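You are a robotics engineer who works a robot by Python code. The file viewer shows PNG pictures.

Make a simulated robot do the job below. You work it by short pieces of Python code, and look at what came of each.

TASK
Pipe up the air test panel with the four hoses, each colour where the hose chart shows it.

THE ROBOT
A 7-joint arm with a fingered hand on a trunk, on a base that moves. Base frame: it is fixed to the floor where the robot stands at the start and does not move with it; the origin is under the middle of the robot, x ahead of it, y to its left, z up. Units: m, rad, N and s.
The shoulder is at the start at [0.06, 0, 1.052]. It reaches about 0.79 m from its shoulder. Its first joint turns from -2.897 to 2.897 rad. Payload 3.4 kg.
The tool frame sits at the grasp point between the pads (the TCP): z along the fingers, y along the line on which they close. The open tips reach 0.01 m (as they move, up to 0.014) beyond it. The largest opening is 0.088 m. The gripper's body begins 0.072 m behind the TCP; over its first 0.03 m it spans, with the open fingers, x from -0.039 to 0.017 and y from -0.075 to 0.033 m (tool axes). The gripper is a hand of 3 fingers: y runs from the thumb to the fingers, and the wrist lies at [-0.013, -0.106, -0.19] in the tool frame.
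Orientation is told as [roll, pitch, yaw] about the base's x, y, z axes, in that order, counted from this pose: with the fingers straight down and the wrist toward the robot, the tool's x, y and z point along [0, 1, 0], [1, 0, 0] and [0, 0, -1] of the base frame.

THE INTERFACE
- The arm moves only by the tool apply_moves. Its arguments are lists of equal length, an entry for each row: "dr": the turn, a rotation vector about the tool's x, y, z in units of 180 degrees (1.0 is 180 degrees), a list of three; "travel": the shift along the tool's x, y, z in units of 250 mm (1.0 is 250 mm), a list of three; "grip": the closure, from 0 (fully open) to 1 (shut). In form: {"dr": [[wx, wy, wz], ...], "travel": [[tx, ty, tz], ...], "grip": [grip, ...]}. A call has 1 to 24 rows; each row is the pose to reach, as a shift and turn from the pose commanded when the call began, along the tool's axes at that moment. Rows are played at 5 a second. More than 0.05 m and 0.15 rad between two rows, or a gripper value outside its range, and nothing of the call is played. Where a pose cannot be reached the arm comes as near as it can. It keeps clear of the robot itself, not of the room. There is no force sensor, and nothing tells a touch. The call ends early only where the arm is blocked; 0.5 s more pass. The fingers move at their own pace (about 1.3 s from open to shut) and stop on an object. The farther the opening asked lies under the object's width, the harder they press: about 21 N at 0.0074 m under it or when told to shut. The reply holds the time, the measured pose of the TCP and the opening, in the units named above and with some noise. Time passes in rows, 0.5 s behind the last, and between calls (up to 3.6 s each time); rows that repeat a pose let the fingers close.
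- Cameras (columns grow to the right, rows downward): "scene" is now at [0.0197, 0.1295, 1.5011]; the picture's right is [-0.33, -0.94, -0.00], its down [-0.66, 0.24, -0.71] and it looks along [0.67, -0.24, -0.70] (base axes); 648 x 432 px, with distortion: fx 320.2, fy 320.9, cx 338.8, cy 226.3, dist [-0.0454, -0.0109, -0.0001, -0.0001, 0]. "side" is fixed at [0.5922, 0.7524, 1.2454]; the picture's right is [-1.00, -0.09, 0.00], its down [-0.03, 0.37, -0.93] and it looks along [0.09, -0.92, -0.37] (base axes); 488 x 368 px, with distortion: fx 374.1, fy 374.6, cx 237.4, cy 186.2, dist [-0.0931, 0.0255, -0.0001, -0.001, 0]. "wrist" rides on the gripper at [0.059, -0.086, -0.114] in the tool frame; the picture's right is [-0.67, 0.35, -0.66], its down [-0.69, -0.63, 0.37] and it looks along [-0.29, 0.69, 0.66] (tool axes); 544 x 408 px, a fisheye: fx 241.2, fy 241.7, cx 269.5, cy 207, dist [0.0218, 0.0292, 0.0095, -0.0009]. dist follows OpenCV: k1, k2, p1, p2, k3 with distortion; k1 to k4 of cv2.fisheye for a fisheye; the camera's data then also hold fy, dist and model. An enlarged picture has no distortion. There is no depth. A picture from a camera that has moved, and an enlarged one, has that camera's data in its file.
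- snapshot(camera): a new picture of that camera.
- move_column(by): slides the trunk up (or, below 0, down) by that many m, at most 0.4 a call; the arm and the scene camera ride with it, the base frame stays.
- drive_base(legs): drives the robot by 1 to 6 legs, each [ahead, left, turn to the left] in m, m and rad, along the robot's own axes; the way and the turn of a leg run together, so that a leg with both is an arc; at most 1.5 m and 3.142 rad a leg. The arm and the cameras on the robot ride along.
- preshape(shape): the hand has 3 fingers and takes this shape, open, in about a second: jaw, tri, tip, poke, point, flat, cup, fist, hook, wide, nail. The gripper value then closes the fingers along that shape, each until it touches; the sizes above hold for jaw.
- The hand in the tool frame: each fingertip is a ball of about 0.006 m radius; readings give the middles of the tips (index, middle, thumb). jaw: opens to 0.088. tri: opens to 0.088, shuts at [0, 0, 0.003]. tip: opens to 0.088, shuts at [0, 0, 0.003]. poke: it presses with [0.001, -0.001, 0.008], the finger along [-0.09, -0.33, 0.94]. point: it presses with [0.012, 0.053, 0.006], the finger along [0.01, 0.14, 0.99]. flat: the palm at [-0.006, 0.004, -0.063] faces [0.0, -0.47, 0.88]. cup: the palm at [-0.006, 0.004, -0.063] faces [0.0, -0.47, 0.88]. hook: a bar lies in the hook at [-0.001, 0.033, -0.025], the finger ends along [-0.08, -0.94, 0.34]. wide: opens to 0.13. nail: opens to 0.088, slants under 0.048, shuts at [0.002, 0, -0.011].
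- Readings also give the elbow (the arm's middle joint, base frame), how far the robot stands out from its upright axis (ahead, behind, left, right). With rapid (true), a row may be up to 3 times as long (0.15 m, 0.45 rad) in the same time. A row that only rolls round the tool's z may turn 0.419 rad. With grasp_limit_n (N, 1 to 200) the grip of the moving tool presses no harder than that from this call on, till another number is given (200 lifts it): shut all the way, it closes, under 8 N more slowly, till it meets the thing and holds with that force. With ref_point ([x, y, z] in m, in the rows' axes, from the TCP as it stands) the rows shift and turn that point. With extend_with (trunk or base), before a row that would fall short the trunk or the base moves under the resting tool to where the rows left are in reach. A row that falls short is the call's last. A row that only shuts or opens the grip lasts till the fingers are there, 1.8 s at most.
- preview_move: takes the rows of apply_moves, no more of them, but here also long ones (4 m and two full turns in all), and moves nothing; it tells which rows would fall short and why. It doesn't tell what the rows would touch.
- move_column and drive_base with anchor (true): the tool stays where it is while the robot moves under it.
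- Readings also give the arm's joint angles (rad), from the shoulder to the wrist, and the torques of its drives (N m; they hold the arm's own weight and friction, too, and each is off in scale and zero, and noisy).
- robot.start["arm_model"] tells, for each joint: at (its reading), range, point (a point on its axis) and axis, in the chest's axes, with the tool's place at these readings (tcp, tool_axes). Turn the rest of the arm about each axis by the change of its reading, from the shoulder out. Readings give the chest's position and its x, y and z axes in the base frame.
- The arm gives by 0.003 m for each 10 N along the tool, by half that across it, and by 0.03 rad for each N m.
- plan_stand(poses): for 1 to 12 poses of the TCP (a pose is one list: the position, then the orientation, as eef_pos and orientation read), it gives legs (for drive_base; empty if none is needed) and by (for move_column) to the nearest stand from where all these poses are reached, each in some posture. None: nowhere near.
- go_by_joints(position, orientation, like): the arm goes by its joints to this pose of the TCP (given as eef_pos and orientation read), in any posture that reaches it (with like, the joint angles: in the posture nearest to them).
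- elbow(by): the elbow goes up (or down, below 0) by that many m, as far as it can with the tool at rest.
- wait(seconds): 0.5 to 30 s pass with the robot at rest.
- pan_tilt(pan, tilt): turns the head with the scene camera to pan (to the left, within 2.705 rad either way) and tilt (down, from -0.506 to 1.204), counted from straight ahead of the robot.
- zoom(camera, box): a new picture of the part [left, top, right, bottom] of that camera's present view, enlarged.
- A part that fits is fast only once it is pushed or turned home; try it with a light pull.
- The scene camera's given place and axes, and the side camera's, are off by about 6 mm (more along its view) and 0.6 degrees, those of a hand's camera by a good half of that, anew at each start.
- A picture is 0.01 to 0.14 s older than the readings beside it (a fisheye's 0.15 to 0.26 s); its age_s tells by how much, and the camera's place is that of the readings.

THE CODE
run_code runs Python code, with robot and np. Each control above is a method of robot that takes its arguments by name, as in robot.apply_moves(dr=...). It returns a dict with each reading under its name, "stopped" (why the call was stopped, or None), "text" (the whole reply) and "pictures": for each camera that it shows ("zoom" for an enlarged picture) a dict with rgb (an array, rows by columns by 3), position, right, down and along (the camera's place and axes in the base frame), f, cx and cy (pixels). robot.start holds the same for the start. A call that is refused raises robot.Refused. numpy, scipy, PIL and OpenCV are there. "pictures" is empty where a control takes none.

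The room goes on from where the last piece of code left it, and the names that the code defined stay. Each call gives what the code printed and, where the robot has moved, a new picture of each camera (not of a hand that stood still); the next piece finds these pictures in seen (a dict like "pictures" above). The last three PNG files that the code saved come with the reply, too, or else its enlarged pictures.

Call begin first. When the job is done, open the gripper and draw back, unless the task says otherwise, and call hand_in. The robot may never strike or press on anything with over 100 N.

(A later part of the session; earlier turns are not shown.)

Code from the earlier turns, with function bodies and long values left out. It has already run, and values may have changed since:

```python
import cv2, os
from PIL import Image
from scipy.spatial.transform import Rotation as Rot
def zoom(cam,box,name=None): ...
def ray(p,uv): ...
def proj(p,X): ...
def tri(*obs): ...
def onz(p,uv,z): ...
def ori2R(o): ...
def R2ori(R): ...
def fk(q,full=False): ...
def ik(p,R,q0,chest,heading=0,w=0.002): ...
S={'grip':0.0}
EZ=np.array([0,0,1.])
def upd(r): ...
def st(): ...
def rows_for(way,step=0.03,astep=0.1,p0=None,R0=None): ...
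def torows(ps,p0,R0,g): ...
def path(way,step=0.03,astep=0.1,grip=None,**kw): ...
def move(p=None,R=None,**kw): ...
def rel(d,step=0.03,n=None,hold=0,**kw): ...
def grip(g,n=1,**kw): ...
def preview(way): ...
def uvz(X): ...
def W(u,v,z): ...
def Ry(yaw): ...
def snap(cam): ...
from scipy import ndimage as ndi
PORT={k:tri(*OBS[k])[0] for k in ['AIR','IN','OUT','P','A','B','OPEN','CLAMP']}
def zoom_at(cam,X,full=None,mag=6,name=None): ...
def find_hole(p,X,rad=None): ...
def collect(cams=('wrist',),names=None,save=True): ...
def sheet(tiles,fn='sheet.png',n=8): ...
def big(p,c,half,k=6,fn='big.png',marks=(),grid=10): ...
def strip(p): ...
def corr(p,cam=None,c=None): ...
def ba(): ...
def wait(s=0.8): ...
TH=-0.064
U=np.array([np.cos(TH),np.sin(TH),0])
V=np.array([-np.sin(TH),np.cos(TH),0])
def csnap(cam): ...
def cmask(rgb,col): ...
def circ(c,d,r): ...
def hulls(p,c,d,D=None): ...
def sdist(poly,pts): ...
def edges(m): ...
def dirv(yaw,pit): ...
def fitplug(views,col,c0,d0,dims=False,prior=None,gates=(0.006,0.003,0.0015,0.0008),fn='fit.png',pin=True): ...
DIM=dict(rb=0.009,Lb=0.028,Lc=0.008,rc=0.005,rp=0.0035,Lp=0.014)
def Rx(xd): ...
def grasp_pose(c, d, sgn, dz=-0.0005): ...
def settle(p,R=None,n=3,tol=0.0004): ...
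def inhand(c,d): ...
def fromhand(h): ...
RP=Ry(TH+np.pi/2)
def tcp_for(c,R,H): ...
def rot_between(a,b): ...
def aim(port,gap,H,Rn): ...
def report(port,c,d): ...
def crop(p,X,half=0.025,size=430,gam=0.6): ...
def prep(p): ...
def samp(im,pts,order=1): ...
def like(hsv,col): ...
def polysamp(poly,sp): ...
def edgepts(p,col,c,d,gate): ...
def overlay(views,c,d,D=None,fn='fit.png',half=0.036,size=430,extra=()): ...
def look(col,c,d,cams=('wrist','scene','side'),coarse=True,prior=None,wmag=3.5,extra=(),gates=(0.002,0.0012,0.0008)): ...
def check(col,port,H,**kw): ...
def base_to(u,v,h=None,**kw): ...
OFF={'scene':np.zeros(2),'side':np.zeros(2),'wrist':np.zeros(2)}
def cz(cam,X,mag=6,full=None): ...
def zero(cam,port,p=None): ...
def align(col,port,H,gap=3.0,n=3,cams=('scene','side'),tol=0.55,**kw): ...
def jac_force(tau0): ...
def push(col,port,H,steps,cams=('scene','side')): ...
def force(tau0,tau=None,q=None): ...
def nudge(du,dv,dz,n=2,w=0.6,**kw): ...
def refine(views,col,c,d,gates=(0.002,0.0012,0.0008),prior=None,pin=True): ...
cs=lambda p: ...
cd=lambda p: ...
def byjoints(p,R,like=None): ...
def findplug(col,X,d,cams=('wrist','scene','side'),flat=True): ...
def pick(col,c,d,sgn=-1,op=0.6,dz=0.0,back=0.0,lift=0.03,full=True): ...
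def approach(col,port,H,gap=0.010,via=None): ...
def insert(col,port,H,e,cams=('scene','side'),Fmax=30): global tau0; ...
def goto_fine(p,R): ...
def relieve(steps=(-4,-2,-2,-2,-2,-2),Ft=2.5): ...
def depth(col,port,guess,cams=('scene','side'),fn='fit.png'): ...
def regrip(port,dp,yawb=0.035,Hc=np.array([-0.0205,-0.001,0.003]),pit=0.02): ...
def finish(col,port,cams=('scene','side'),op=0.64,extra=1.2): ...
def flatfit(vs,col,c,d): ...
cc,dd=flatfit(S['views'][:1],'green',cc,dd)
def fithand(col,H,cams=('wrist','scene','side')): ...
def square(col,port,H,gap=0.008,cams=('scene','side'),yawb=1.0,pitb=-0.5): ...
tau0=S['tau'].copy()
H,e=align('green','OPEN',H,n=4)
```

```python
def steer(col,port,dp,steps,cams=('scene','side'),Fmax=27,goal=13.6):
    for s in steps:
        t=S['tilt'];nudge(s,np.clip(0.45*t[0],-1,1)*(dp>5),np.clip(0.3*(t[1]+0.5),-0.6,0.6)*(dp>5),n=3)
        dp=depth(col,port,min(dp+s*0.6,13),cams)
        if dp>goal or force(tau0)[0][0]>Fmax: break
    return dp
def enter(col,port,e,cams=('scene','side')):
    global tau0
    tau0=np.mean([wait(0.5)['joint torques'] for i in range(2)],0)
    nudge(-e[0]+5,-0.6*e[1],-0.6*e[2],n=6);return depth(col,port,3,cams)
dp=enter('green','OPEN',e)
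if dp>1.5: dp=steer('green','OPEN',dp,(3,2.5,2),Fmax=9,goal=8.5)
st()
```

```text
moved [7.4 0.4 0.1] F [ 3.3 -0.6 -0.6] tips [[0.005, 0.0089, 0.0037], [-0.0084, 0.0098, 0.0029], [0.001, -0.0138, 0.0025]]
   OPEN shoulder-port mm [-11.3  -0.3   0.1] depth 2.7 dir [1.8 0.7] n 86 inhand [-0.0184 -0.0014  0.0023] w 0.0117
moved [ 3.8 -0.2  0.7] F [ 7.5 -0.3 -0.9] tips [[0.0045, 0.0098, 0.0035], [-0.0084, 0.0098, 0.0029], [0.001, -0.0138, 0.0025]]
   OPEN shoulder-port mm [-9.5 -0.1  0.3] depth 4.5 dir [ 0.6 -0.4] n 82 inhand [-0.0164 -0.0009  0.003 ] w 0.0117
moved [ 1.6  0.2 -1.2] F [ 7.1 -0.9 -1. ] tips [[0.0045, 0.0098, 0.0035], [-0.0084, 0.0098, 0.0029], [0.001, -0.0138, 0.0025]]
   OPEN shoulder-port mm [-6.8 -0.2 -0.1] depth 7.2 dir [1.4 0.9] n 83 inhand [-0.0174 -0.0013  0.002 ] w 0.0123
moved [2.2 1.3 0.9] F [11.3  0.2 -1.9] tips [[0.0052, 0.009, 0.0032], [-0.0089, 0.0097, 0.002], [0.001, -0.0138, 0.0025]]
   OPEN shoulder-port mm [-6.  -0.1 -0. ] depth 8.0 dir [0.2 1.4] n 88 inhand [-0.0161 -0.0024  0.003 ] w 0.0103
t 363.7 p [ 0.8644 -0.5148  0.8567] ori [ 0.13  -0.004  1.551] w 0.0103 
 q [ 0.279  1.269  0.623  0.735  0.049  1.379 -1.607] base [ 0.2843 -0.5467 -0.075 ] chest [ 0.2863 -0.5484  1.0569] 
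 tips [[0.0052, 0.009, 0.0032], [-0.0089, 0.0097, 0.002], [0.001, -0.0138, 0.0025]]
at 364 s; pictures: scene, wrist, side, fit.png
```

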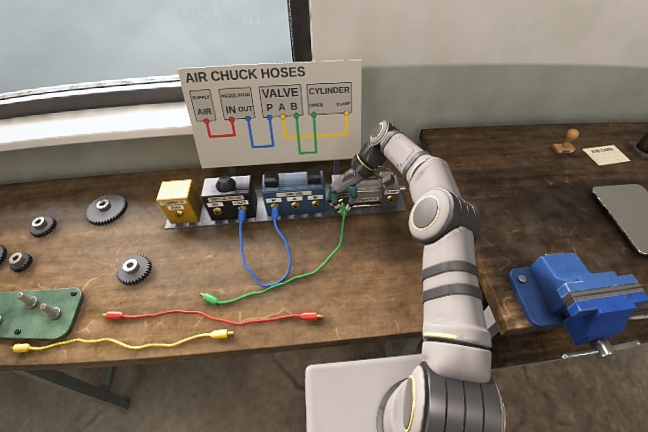

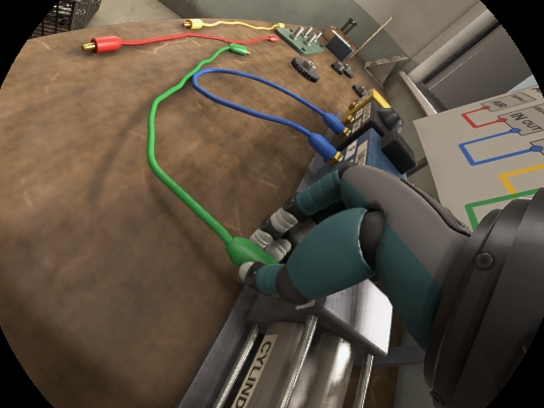

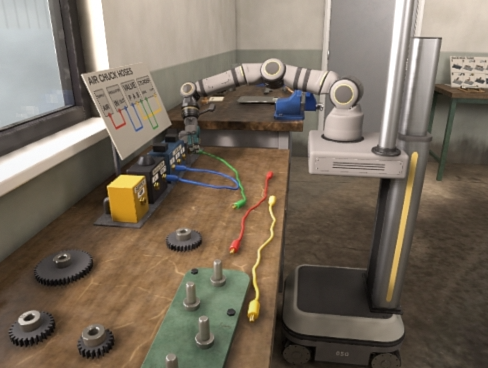

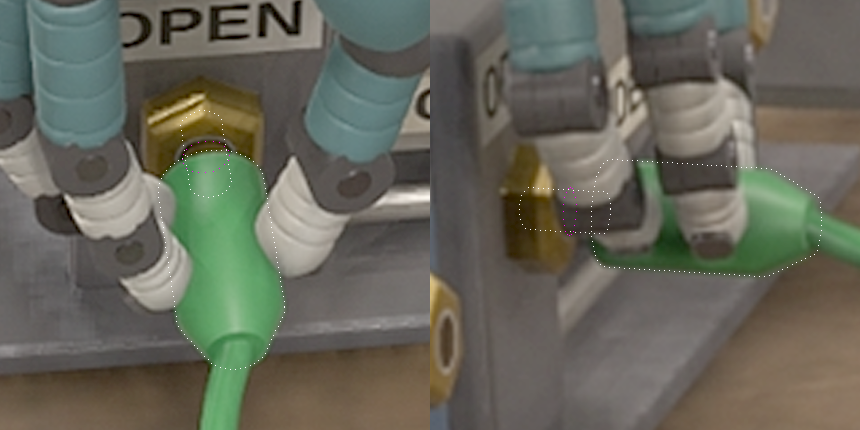

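```python
def regrip(col,port,dp,cams=('scene','side'),Hc=(-0.020,-0.001,0.0005),pit=0.02,yawb=0.035):
    global tau0
    relieve((-2.5,-1.5,-1.5,-1.5));grip(0.66);wait(0.5)
    R=ori2R([pit,0,TH+np.pi/2+yawb]);c=PORT[port]+U*(dp/1000-0.014)
    move(c-R@np.array(Hc),R,step=0.003,astep=0.04);e=np.mean([wait(0.5)['eef_pos'] for i in range(3)],0)
    p=c-R@np.array(Hc)
    if np.linalg.norm(p-e)>0.0006: rel(p-e,n=2);wait(0.5)
    tau0=np.mean([wait(0.5)['joint torques'] for i in range(2)],0)
    dp=depth(col,port,dp,cams)
    grip(1.0,grasp_limit_n=200);wait(1.0);print(force(tau0)[0],S['tips'].tolist())
    return depth(col,port,dp,cams)
dp=regrip('green','OPEN',dp)
dp=steer('green','OPEN',dp,(3,2,2,1.5,1.5,1.5,1.5,1.5));st()
```

```text
moved [-1.3 -1.   0.4] F [ 3.5  0.2 -1.3] tips [[0.0061, 0.0099, 0.004], [-0.0082, 0.0102, 0.0024], [-0.0001, -0.0148, 0.0022]]
moved [-0.6  0.6 -1.2] F [-0.1  0.4 -0.7] tips [[0.006, 0.0092, 0.0027], [-0.0094, 0.0099, 0.0015], [-0.0008, -0.0135, 0.0021]]
   OPEN shoulder-port mm [-6.5 -0.1 -0.1] depth 7.5 dir [0.2 0.2] n 99 inhand [-0.0198 -0.0015 -0.0005] w 0.0294
[ 1.2 -0.6 -1.9] [[0.0034, 0.0105, 0.0029], [-0.0089, 0.0117, 0.0034], [-0.0002, -0.0137, 0.0016]]
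   OPEN shoulder-port mm [-6.3  0.  -0.3] depth 7.7 dir [-0.5  1.7] n 72 inhand [-0.0204 -0.0016  0.0002] w 0.0118
moved [0.5 1.9 0.3] F [10.8 -1.3 -2.2] tips [[0.0008, 0.0097, 0.0035], [-0.0089, 0.0103, 0.0029], [0.0001, -0.0141, 0.0017]]
   OPEN shoulder-port mm [-6.3  0.3 -0.3] depth 7.7 dir [-1.4  1.4] n 71 inhand [-0.0199 -0.0033  0.0006] w 0.0109
moved [ 0.  -0.5  1.4] F [13.4 -0.1 -2.4] tips [[0.0031, 0.0092, 0.0031], [-0.009, 0.0101, 0.0032], [0.0004, -0.0141, 0.0024]]
   OPEN shoulder-port mm [-5.9 -0.1 -0.2] depth 8.1 dir [0.4 1. ] n 72 inhand [-0.0203 -0.0032  0.0019] w 0.0117
moved [ 2.1 -1.1 -0.1] F [19.9 -0.6 -2.5] tips [[0.0022, 0.0099, 0.0037], [-0.01, 0.0097, 0.0029], [0.0003, -0.0135, 0.0015]]
   OPEN shoulder-port mm [-4.4  0.1 -0.2] depth 9.6 dir [-0.8  1.2] n 74 inhand [-0.0197 -0.002   0.0017] w 0.0114
moved [ 0.5 -0.1 -0.1] F [21.5 -0.1 -2.4] tips [[0.0022, 0.0099, 0.0037], [-0.008, 0.011, 0.0028], [0.0003, -0.0135, 0.0015]]
   OPEN shoulder-port mm [-4.3 -0.  -0.1] depth 9.7 dir [-0.   0.6] n 74 inhand [-0.0193 -0.002   0.0015] w 0.0112
moved [ 2.7 -0.4  1.1] F [17.7  0.1 -2.7] tips [[0.0022, 0.0099, 0.0037], [-0.0101, 0.0101, 0.0043], [-0.0017, -0.0134, 0.0025]]
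   OPEN shoulder-port mm [-0.7 -0.3 -0.1] depth 13.3 dir [ 1.1 -0.1] n 66 inhand [-0.0202 -0.0018  0.0026] w 0.0109
moved [ 0.9 -0.4 -0.1] F [20.5  0.6 -3.9] tips [[0.0022, 0.0099, 0.0037], [-0.0101, 0.0101, 0.0043], [-0.0017, -0.0134, 0.0025]]
   OPEN shoulder-port mm [-0.  -0.3 -0.1] depth 14.0 dir [ 0.6 -0.1] n 71 inhand [-0.02   -0.0013  0.0025] w 0.0109
t 384.9 p [ 0.866  -0.5162  0.8546] ori [0.03  0.004 1.543] w 0.0109 
 q [ 0.347  1.18   0.642  0.932  0.052  1.211 -1.67 ] base [ 0.2843 -0.5467 -0.075 ] chest [ 0.2846 -0.548   1.0576] 
 tips [[0.0022, 0.0099, 0.0037], [-0.0101, 0.0101, 0.0043], [-0.0017, -0.0134, 0.0025]]
at 385 s; pictures: scene, wrist, side, fit.png
```

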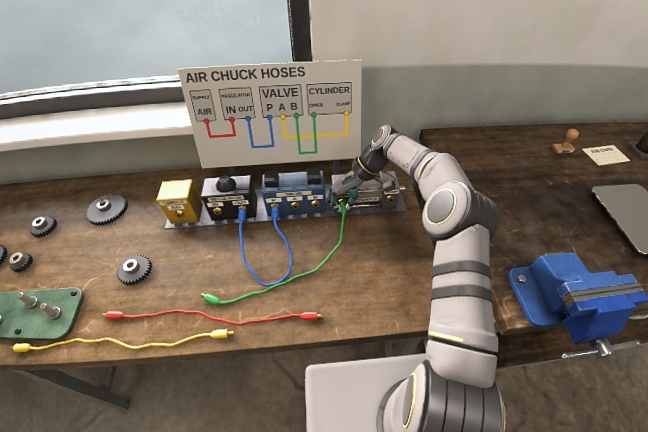

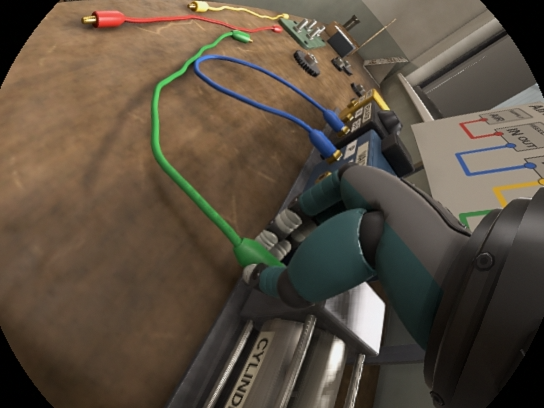

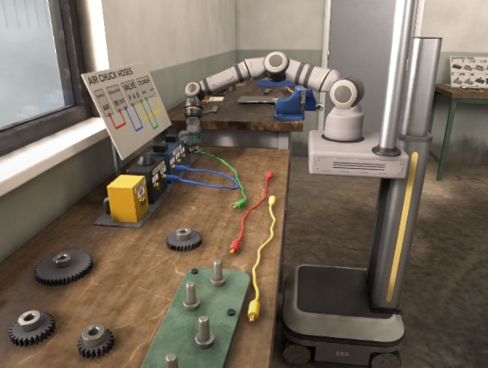

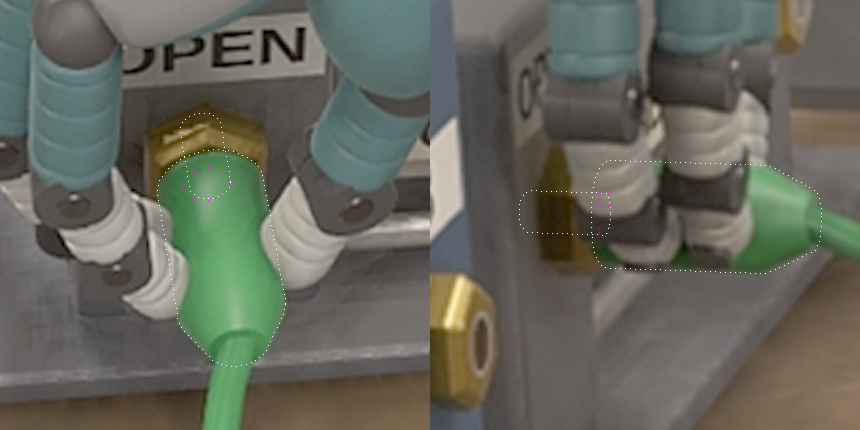

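```python
if finish('green','OPEN',extra=0.8):
    Image.open('fit.png').save('done.png')
    move(W(0.82,-0.46,0.98),Ry(TH+0.7))
    base_to(0.14,-0.53);base_to(0.12,-0.18);OFF['scene']=np.zeros(2)
    move(W(0.71,-0.18,0.90),Ry(TH));wait();st()
```

```text
moved [0.4 0.3 0.2] F [23.3  1.2 -4.7] tips [[0.0022, 0.0099, 0.0037], [-0.0101, 0.0101, 0.0043], [-0.0017, -0.0134, 0.0025]]
   OPEN shoulder-port mm [-0.2 -0.2  0.1] depth 13.8 dir [0.1 0.3] n 72 inhand [-0.0195 -0.0015  0.0025] w 0.0108
moved [-1.9 -0.3  0.2] F [11.9 -0.8 -3.3] tips [[0.0023, 0.0093, 0.0027], [-0.0105, 0.0113, 0.0035], [-0.0016, -0.014, 0.0016]]
moved [-0.3 -0.1  0. ] F [ 8.9 -0.7 -3.4] tips [[0.0023, 0.0093, 0.0027], [-0.0105, 0.0113, 0.0035], [-0.0029, -0.0138, 0.0019]]
moved [-0.2  0.6 -0.2] F [ 3.2 -0.9  0. ] tips [[0.0023, 0.0093, 0.0027], [-0.0105, 0.0113, 0.0035], [-0.0029, -0.0138, 0.0019]]
moved [-1.7  0.1  0.2] F [-2.  -1.4 -0.9] tips [[-0.0001, 0.0093, 0.0033], [-0.0105, 0.0113, 0.0035], [-0.004, -0.0138, 0.0021]]
moved [-1.2 -0.3  0.5] F [-2.6  1.2 -1.6] tips [[0.0112, 0.0067, 0.0025], [-0.0108, 0.01, 0.0038], [-0.0033, -0.0133, 0.0024]]
moved [-0.6  0.6  0.2] F [-2.5 -2.  -2.5] tips [[0.0066, 0.0065, 0.0042], [-0.011, 0.0085, 0.0044], [-0.0033, -0.0133, 0.0024]]
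moved [-0.4 -0.  -0.1] F [-4.4 -2.3 -1.8] tips [[0.0066, 0.0065, 0.0042], [-0.011, 0.0085, 0.0044], [-0.0033, -0.0133, 0.0024]]
moved [-0.8 -0.1 -0.3] F [-7.6 -2.4 -3.1] tips [[0.0057, 0.0061, 0.0044], [-0.0076, 0.0083, 0.0039], [-0.0043, -0.0134, 0.0017]]
   OPEN shoulder-port mm [-1.  -0.1 -0.2] depth 13.0 dir [0.6 2. ] n 77 inhand [-0.0258 -0.0021  0.0034] w 0.0039
DID NOT HOLD
at 397 s; pictures: scene, wrist, side, fit.png
```

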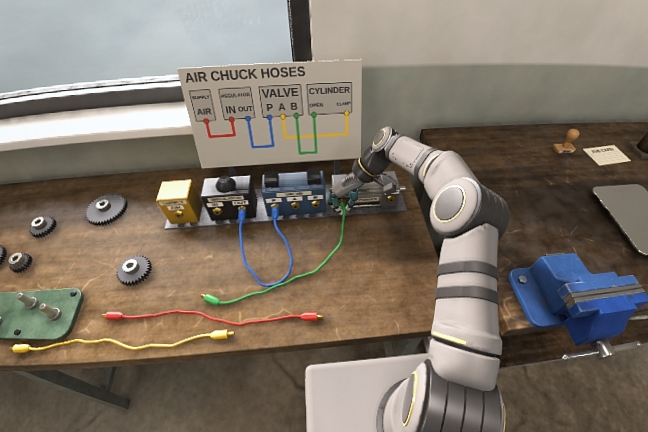

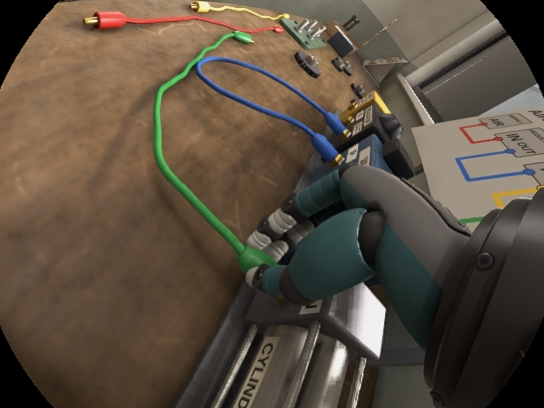

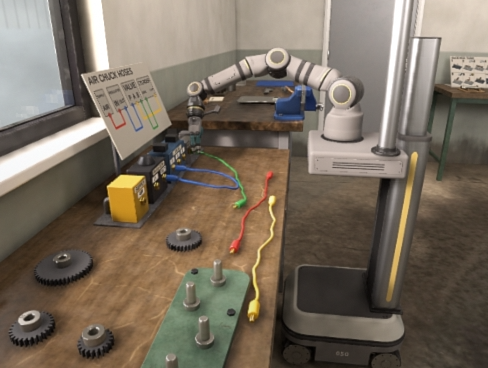

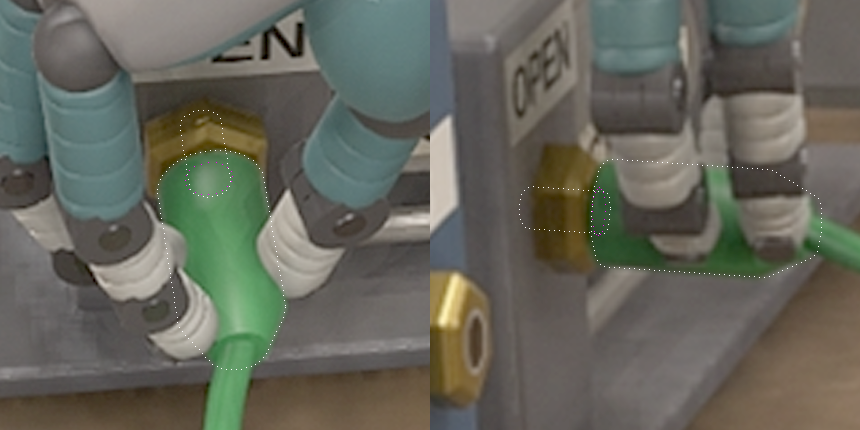

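```python
nudge(2.5,0.4,0.5);dp=depth('green','OPEN',13.5)
dp=regrip('green','OPEN',dp,Hc=(-0.0185,-0.001,0.0005))
for s in (3,2,1.5,1.5):
    t=S['tilt'];nudge(s,np.clip(0.3*t[0],-1,1),np.clip(0.3*(t[1]+0.5),-0.6,0.6),n=3);dp=depth('green','OPEN',13.5)
    if force(tau0)[0][0]>19: break
```

```text
moved [ 0.9 -0.2  0.9] F [-3.3 -0.6 -1.8] tips [[0.0064, 0.0078, 0.0037], [-0.0076, 0.0083, 0.0039], [-0.0041, -0.0127, 0.0029]]
   OPEN shoulder-port mm [-0.6 -0.  -0.3] depth 13.4 dir [0.4 1.4] n 86 inhand [-0.0253 -0.0018  0.0043] w 0.0028
   OPEN shoulder-port mm [-0.2 -0.  -0.4] depth 13.8 dir [-0.3  1.1] n 98 inhand [-0.0201 -0.0013  0.0011] w 0.0311
[ 0.1  0.3 -2.1] [[0.0041, 0.0118, 0.0028], [-0.0097, 0.0113, 0.0029], [0.0001, -0.0121, 0.0017]]
   OPEN shoulder-port mm [-0.9  0.  -0.1] depth 13.1 dir [-0.5  0.6] n 76 inhand [-0.0193 -0.0019  0.001 ] w 0.0124
moved [ 1.3 -1.8  0.9] F [ 7.9  0.5 -1.9] tips [[0.0052, 0.011, 0.0033], [-0.0097, 0.0113, 0.0029], [0.0018, -0.0124, 0.0023]]
   OPEN shoulder-port mm [-0.3 -0.1 -0.2] depth 13.7 dir [-0.9  1.5] n 73 inhand [-0.0186 -0.0001  0.0019] w 0.0124
moved [ 0.8  0.7 -0.5] F [13.2 -1.2 -1.2] tips [[0.0052, 0.011, 0.0033], [-0.0093, 0.0118, 0.0028], [0.0018, -0.0124, 0.0023]]
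   OPEN shoulder-port mm [-0.7  0.1 -0.1] depth 13.3 dir [-0.5  0.1] n 75 inhand [-0.0175 -0.0007  0.0013] w 0.0125
moved [ 0.1  0.  -0.1] F [15.  -1.2 -2.6] tips [[0.0052, 0.011, 0.0033], [-0.0093, 0.0118, 0.0028], [0.0018, -0.0124, 0.0023]]
   OPEN shoulder-port mm [-0.6  0.  -0.1] depth 13.4 dir [-0.6  0.2] n 73 inhand [-0.0174 -0.0007  0.0012] w 0.0125
moved [0.5 0.  1.2] F [19.3 -0.5 -3.4] tips [[0.004, 0.0114, 0.0034], [-0.0093, 0.0118, 0.0028], [0.0018, -0.0124, 0.0023]]
   OPEN shoulder-port mm [-0.  -0.  -0.1] depth 14.0 dir [-0.8  0.6] n 72 inhand [-0.0176 -0.0008  0.0024] w 0.0131
at 413 s; pictures: scene, wrist, side, fit.png
```

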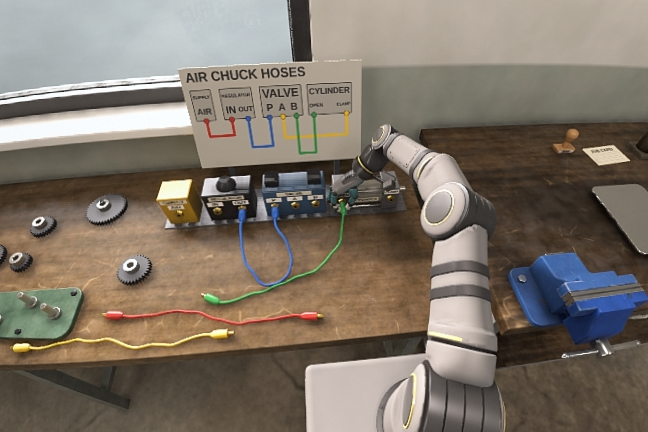

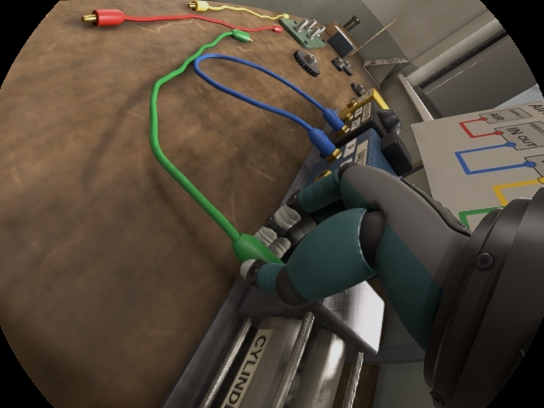

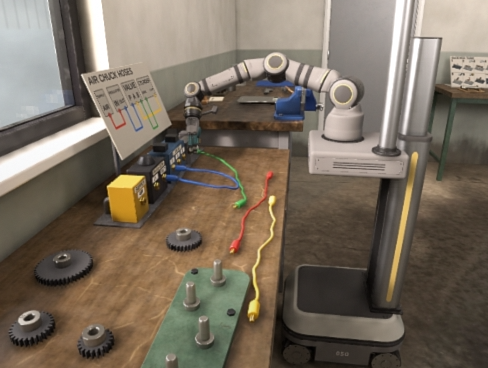

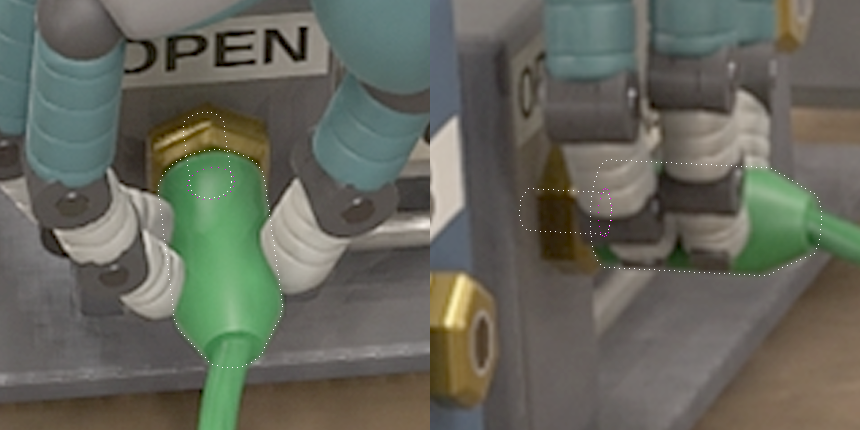

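```python
def release(col,port,cams=('scene','side'),op=0.64):
    relieve((-3,-2,-1.5,-1.5,-1.5),Ft=5.0)
    grip(op);wait(0.5)
    rel(W(-0.004,0,0.03),step=0.008);rel(W(-0.04,0,0.05),step=0.02);wait()
    d=depth(col,port,14,cams,fn='done.png');return d
release('green','OPEN')
move(W(0.82,-0.46,0.98),Ry(TH+0.7))
base_to(0.14,-0.53);base_to(0.12,-0.18);OFF['scene']=np.zeros(2)
move(W(0.70,-0.20,0.90),Ry(TH));wait();st()
```

```text
moved [ 0.3 -0.6 -0.2] F [11.  -0.6 -2.9] tips [[0.008, 0.011, 0.0028], [-0.0093, 0.0118, 0.0028], [0.0008, -0.0122, 0.0021]]
moved [-1.6 -0.6  1. ] F [ 5.5 -1.4 -1.7] tips [[0.0071, 0.011, 0.0036], [-0.0093, 0.0118, 0.0028], [-0.0008, -0.0122, 0.0018]]
moved [-0.5  0.7 -1.6] F [ 3.6 -1.5 -1.2] tips [[0.0046, 0.0114, 0.0036], [-0.0093, 0.0118, 0.0028], [-0.0008, -0.0122, 0.0018]]
   OPEN shoulder-port mm [ 0.1 -0.1  0.1] depth 14.1 dir [0.6 0.3] n 136 inhand [-0.0644 -0.0013  0.0814] w 0.031
base now [ 0.1399 -0.531   1.0579] -0.07447092892465576
base now [ 0.1204 -0.1767  1.0581] -0.07878133757729176
t 433.5 p [ 0.686  -0.2456  0.9005] ori [ 0.002 -0.004 -0.068] w 0.031 
 q [ 0.103  0.515  0.04   1.773  0.157  0.209 -0.229] base [ 0.106  -0.1887 -0.079 ] chest [ 0.1091 -0.184   1.0581] 
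 tips [[0.0054, 0.0219, 0.0032], [-0.0088, 0.0218, 0.0024], [0.0, -0.0221, 0.0032]]
at 433 s; pictures: scene, wrist, side, done.png
```

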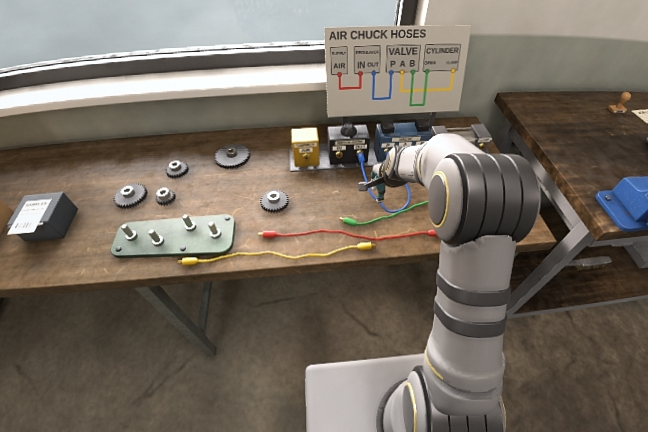

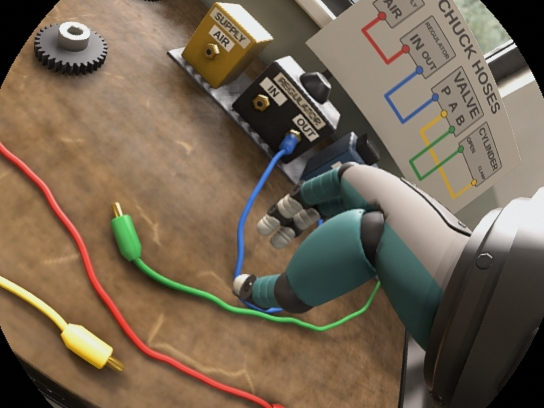

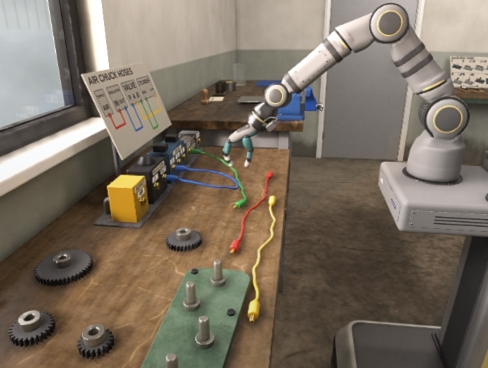

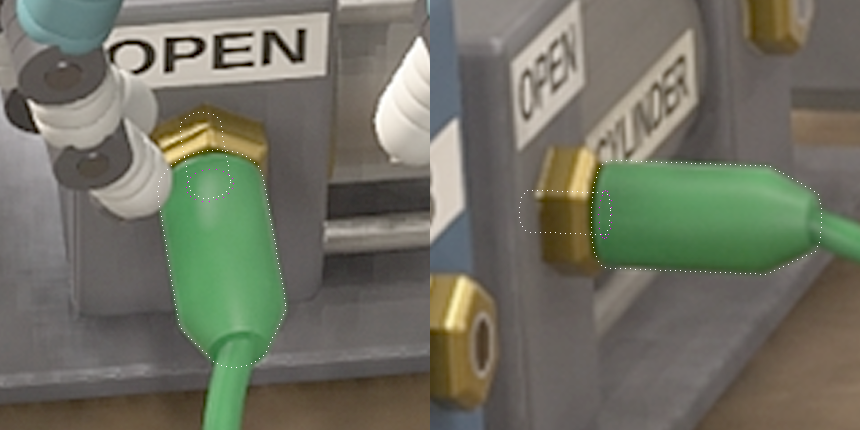

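```python
scf=corr(seen['scene'],'scene');sdf=corr(seen['side'],'side');wrf=corr(seen['wrist'],'wrist')
X=tri((scf,(349,221)),(sdf,(240,203)),(wrf,(127,237)))[0];print(uvz(X))
cc,dd=findplug('green',X,W(0.5,0.87,0));cc,dd=flatfit(S['views'],'green',cc,dd)
gp,gR=grasp_pose(cc,dd,-1);print(R2ori(gR))
for bu,bv in [(0.32,-0.45),(0.345,-0.38),(0.345,-0.3)]:
    ch=W(bu,bv,1.058);q,e=ik(gp,gR,np.array([0.2,0.9,0.6,1.5,0.1,1.2,-2.0]),ch,TH);print(bu,bv,q,e)
a=cz('side',W(0.72,-0.26,0.82),4);b=cz('wrist',W(0.72,-0.27,0.82),2.5)
Image.fromarray(np.hstack([cv2.resize(a['rgb'],(656,500)),cv2.resize(b['rgb'],(500,500))])).save('m.png')
```

```text
[ 0.6868 -0.1276  0.8131]
plug [ 0.692  -0.114   0.8129] [ 0.4808  0.8767 -0.0103]
plug [ 0.6923 -0.114   0.8122] [ 0.479   0.8778 -0.0025]
[0.     0.     2.5781]
0.32 -0.45 [-0.1853  1.077   0.6611  1.3295  0.0043  1.1498 -2.0141] 1.5212557076157655e-05
0.345 -0.38 [ 0.0329  0.9214  0.6959  1.675   0.0093  1.041  -2.1118] 8.757601275021457e-06
0.345 -0.3 [ 0.245   0.83    0.6877  1.8412 -0.009   1.0493 -2.2607] 1.7682070305647532e-05
at 433 s; pictures: fit.png, m.png
```

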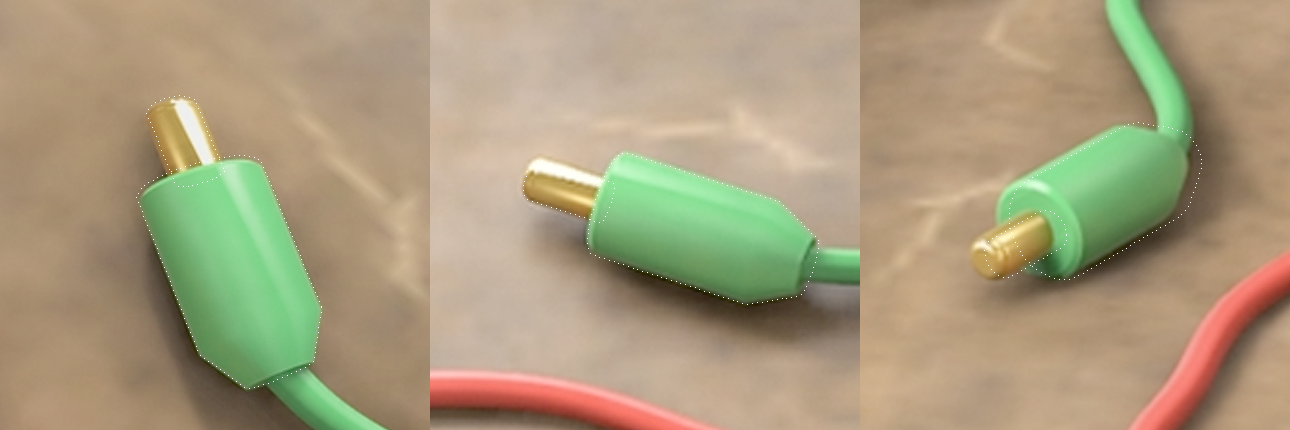

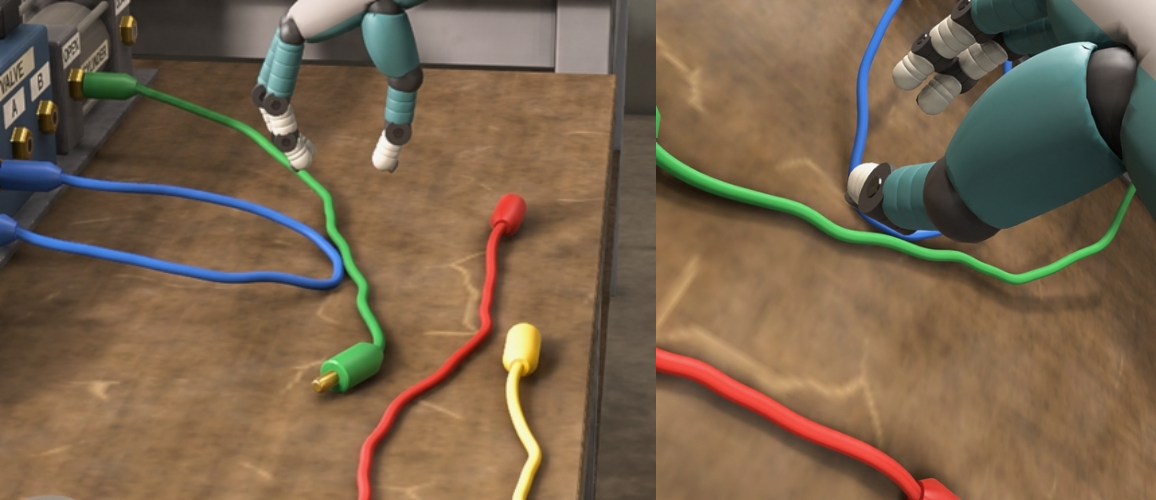

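```python
move(W(0.62,-0.10,0.97),Ry(TH+0.9));st()
base_to(0.13,-0.42);base_to(0.325,-0.42);OFF['scene']=np.zeros(2)
path([(W(0.74,-0.25,0.95),RP),(gp+W(-0.01,-0.03,0.07),gR)]);wait();st()
cc,dd=findplug('green',cc-dd*0.017,dd,cams=('wrist','scene'));cc,dd=flatfit(S['views'],'green',cc,dd)
```

```text
t 436.0 p [ 0.6123 -0.1398  0.9695] ori [-0.001  0.003  0.84 ] w 0.031 
 q [ 0.754  0.393  0.859  1.869  0.351  0.625 -1.162] base [ 0.106  -0.1887 -0.079 ] chest [ 0.1089 -0.1841  1.0581] 
 tips [[0.0054, 0.0219, 0.0032], [-0.0088, 0.0218, 0.0024], [0.0, -0.0221, 0.0032]]
base now [ 0.131  -0.4213  1.0577] -0.08018484730131624
base now [ 0.3242 -0.4203  1.0587] -0.07878133757729176
t 446.3 p [ 0.6618 -0.2028  0.8835] ori [0.003 0.    2.573] w 0.031 
 q [ 0.161  0.92   0.974  1.606 -0.141  1.21  -1.902] base [ 0.2964 -0.4433 -0.078 ] chest [ 0.2969 -0.4399  1.0587] 
 tips [[0.0054, 0.0219, 0.0032], [-0.0088, 0.0218, 0.0024], [0.0, -0.0221, 0.0032]]
plug [ 0.6948 -0.1137  0.8106] [0.4806 0.877  0.    ]
plug [ 0.6948 -0.1138  0.8107] [0.4813 0.8766 0.0003]
at 446 s; pictures: scene, wrist, side, fit.png
```

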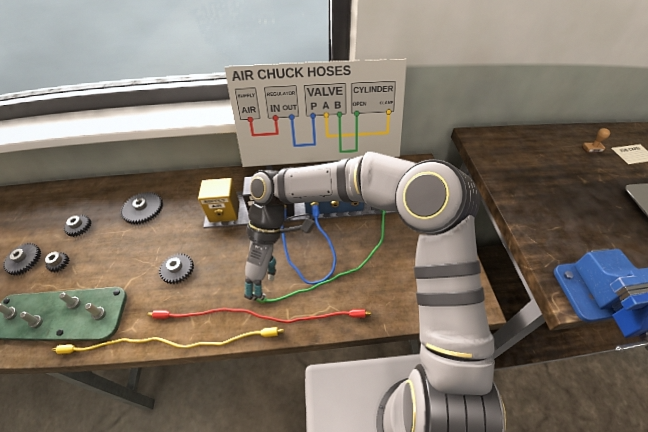

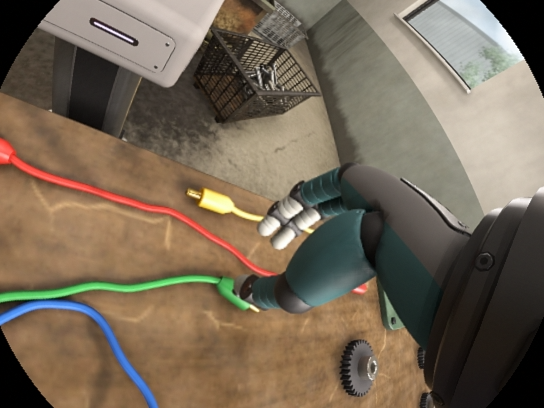

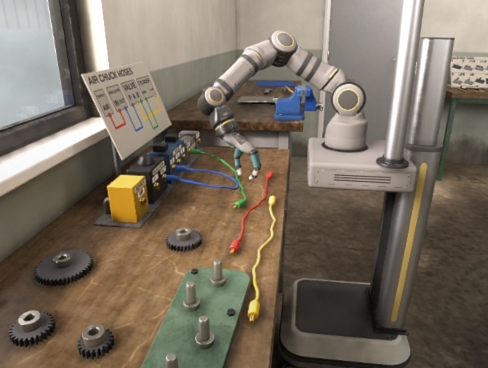

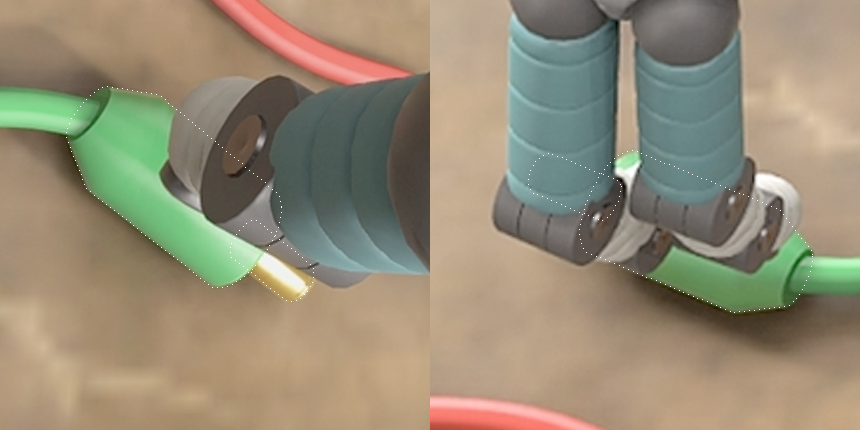

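```python
H=pick('green',cc,dd,op=0.64,dz=-0.0005,back=-0.0005,full=False);st()
H=fithand('green',H,cams=('wrist','scene'))
```

```text
at [ 0.8 -0.1  0. ]
w 0.0119 [[0.0051, 0.0125, 0.0035], [-0.0093, 0.0117, 0.0035], [-0.0001, -0.0116, 0.0028]]
w 0.0119 [[0.0051, 0.0125, 0.0035], [-0.0093, 0.0117, 0.0035], [-0.0001, -0.0116, 0.0028]]
t 456.6 p [ 0.6757 -0.1728  0.8444] ori [-0.001 -0.003  2.575] w 0.0119 
 q [ 0.019  1.066  0.902  1.449 -0.188  1.182 -1.897] base [ 0.2964 -0.4433 -0.078 ] chest [ 0.297  -0.4398  1.0587] 
 tips [[0.0051, 0.0125, 0.0035], [-0.0093, 0.0117, 0.0035], [-0.0001, -0.0116, 0.0028]]
inhand [-0.0181 -0.0007  0.004 ] [-0.9992 -0.04    0.0003] [np.int64(98), np.int64(98), np.int64(93)]
at 457 s; pictures: scene, wrist, side, fit.png
```

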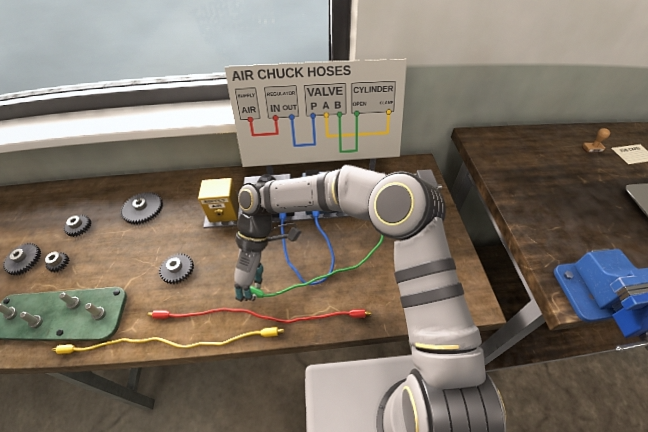

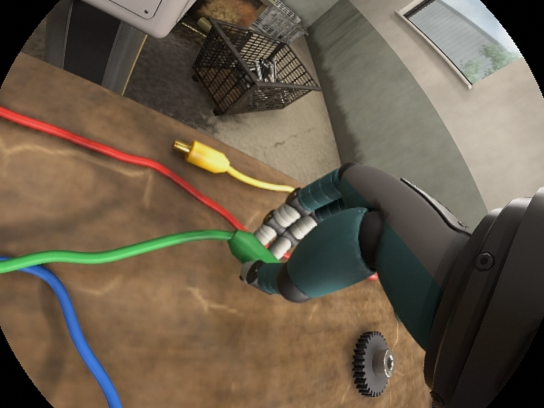

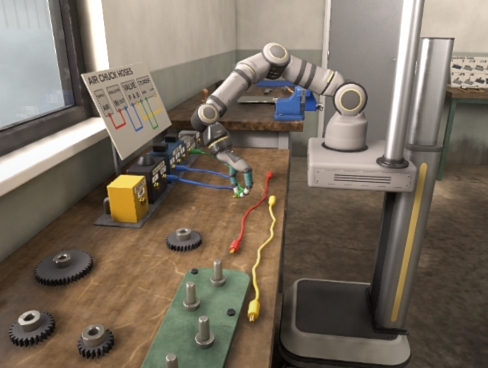

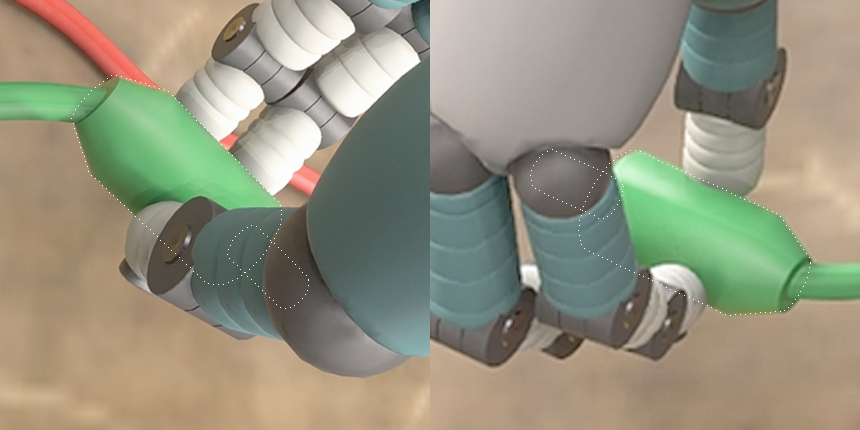

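```python
H=approach('green','B',H,via=[(W(0.69,-0.16,0.885),Ry(TH+2.4)),(W(0.75,-0.27,0.89),Ry(TH+1.9)),(W(0.80,-0.37,0.88),RP)])
```

```text
t 464.2 p [ 0.8486 -0.4443  0.8575] ori [ 0.001 -0.009  1.549] w 0.0119 
 q [ 0.541  1.091  0.731  1.175  0.012  1.134 -1.742] base [ 0.2964 -0.4433 -0.078 ] chest [ 0.2971 -0.4404  1.0587] 
 tips [[0.0051, 0.0125, 0.0035], [-0.009, 0.0121, 0.0044], [-0.0002, -0.0117, 0.0019]]
no hole scene B
tip-port (u,v,z) mm [-13.27   0.39   0.11] dir yaw,pitch deg [-1.  -1.4] inhand [-0.0147  0.001   0.0051] [-0.9979 -0.0606  0.0234] w 0.0119 t 464.2
at 464 s; pictures: scene, wrist, side, fit.png
```

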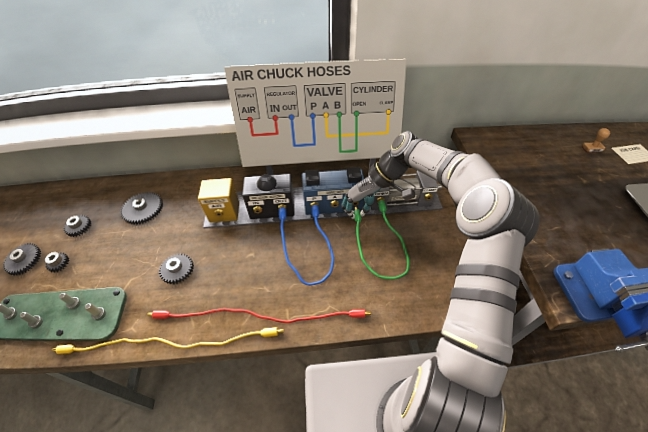

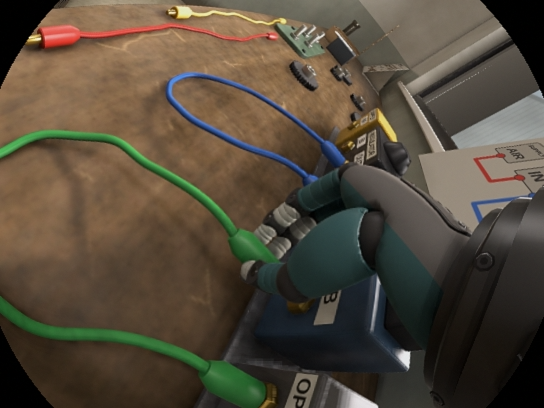

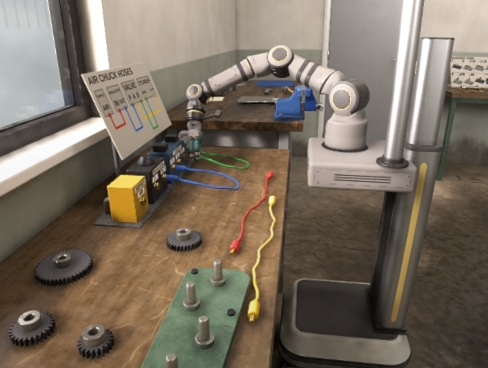

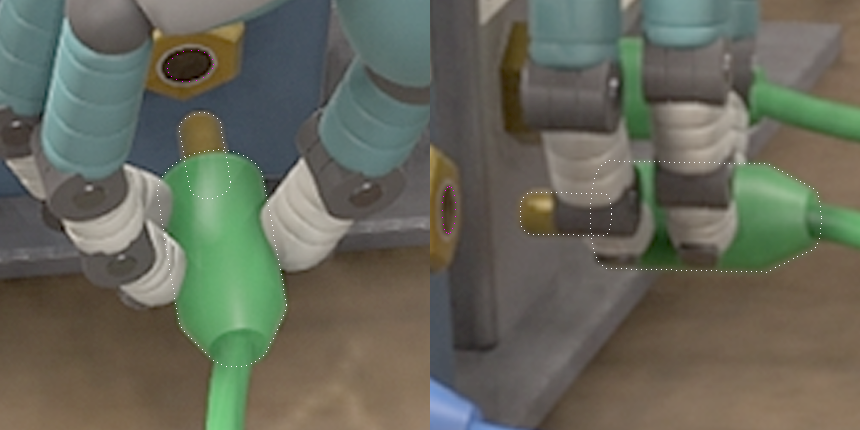

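```python
def zero(cam,port,p=None):
    p=p or cz(cam,PORT[port]);X=PORT[port];uv=proj(p,X);s=p['f']/np.linalg.norm(X-p['position'])
    g=cv2.GaussianBlur(p['rgb'].astype(np.float32).mean(2),(0,0),0.6)
    ring=proj(p,circ(X,U,0.0047));inner=proj(p,circ(X,U,0.0033));best=None
    for dx in np.arange(-4,4.01,0.25):
        for dy in np.arange(-4,4.01,0.25):
            a=ndi.map_coordinates(g,[ring[:,1]+dy,ring[:,0]+dx],order=1);b=ndi.map_coordinates(g,[inner[:,1]+dy,inner[:,0]+dx],order=1)
            v=np.minimum(np.log(a+5)-np.log(b+5),1.0).mean()
            if best is None or v>best[0]: best=(v,np.array([dx,dy]))
    print('zero',cam,port,best)
    if best[0]>0.4: OFF[cam]=OFF[cam]+best[1]/p['f']
zero('scene','B')
tau0=S['tau'].copy()
H=square('green','B',H,gap=0.007)
H,e=align('green','B',H,n=4)
if np.hypot(e[1],e[2])<0.8:
    dp=enter('green','B',e)
    if dp>1.5: dp=steer('green','B',dp,(3,2.5,1.5),Fmax=9,goal=7)
st()
```

```text
zero scene B (np.float32(0.9997965), array([-1.5 , -0.25]))
tip-port (u,v,z) mm [-7.09 -0.5   0.29] dir yaw,pitch deg [ 0.7 -0.5] inhand [-0.0158  0.0003  0.0043] [-0.9976 -0.0644  0.0246] w 0.0119 t 465.6
tip-port (u,v,z) mm [-7.06 -0.66 -0.24] dir yaw,pitch deg [ 0.6 -0.6] inhand [-0.0158  0.0002  0.0047] [-0.9974 -0.0659  0.028 ] w 0.0119 t 465.6
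moved [ 5.6  0.9 -0.4] F [-0.1 -0.2  0.8] tips [[0.0051, 0.0125, 0.0035], [-0.009, 0.0121, 0.0044], [-0.0002, -0.0117, 0.0019]]
tip-port (u,v,z) mm [-2.85 -0.18 -0.09] dir yaw,pitch deg [ 1.2 -0.8] inhand [-0.0144 -0.0003  0.0042] [-0.998  -0.0554  0.0302] w 0.0119 t 467.0
moved [6.7 0.6 0.9] F [ 3.5  0.  -0.1] tips [[0.0051, 0.0125, 0.0035], [-0.009, 0.0121, 0.0044], [0.002, -0.0119, 0.0014]]
   B shoulder-port mm [-10.5   0.    0.4] depth 3.5 dir [-0.2 -2.3] n 85 inhand [-0.014  -0.0003  0.0047] w 0.012
moved [ 1.3 -0.3 -0.3] F [ 8.  -0.1 -1.5] tips [[0.0049, 0.0134, 0.0022], [-0.009, 0.0121, 0.0044], [0.0012, -0.0121, 0.0036]]
   B shoulder-port mm [-8.9  0.2  0.6] depth 5.1 dir [-0.4 -2.7] n 85 inhand [-0.0144  0.0001  0.0042] w 0.0126
moved [ 3.4 -0.2 -0.9] F [ 8.4 -0.5 -1.2] tips [[0.0049, 0.0134, 0.0022], [-0.009, 0.0121, 0.0044], [0.0001, -0.0118, 0.0033]]
   B shoulder-port mm [-6.  -0.   0.7] depth 8.0 dir [-0.  -1.9] n 83 inhand [-0.0139  0.0001  0.0032] w 0.0127
t 473.1 p [ 0.8705 -0.4459  0.8556] ori [-0.014 -0.006  1.586] w 0.0127 
 q [ 0.463  1.178  0.717  0.977 -0.012  1.227 -1.761] base [ 0.2964 -0.4433 -0.078 ] chest [ 0.295  -0.4408  1.0581] 
 tips [[0.0049, 0.0134, 0.0022], [-0.009, 0.0121, 0.0044], [0.0001, -0.0118, 0.0033]]
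at 473 s; pictures: scene, wrist, side, fit.png
```

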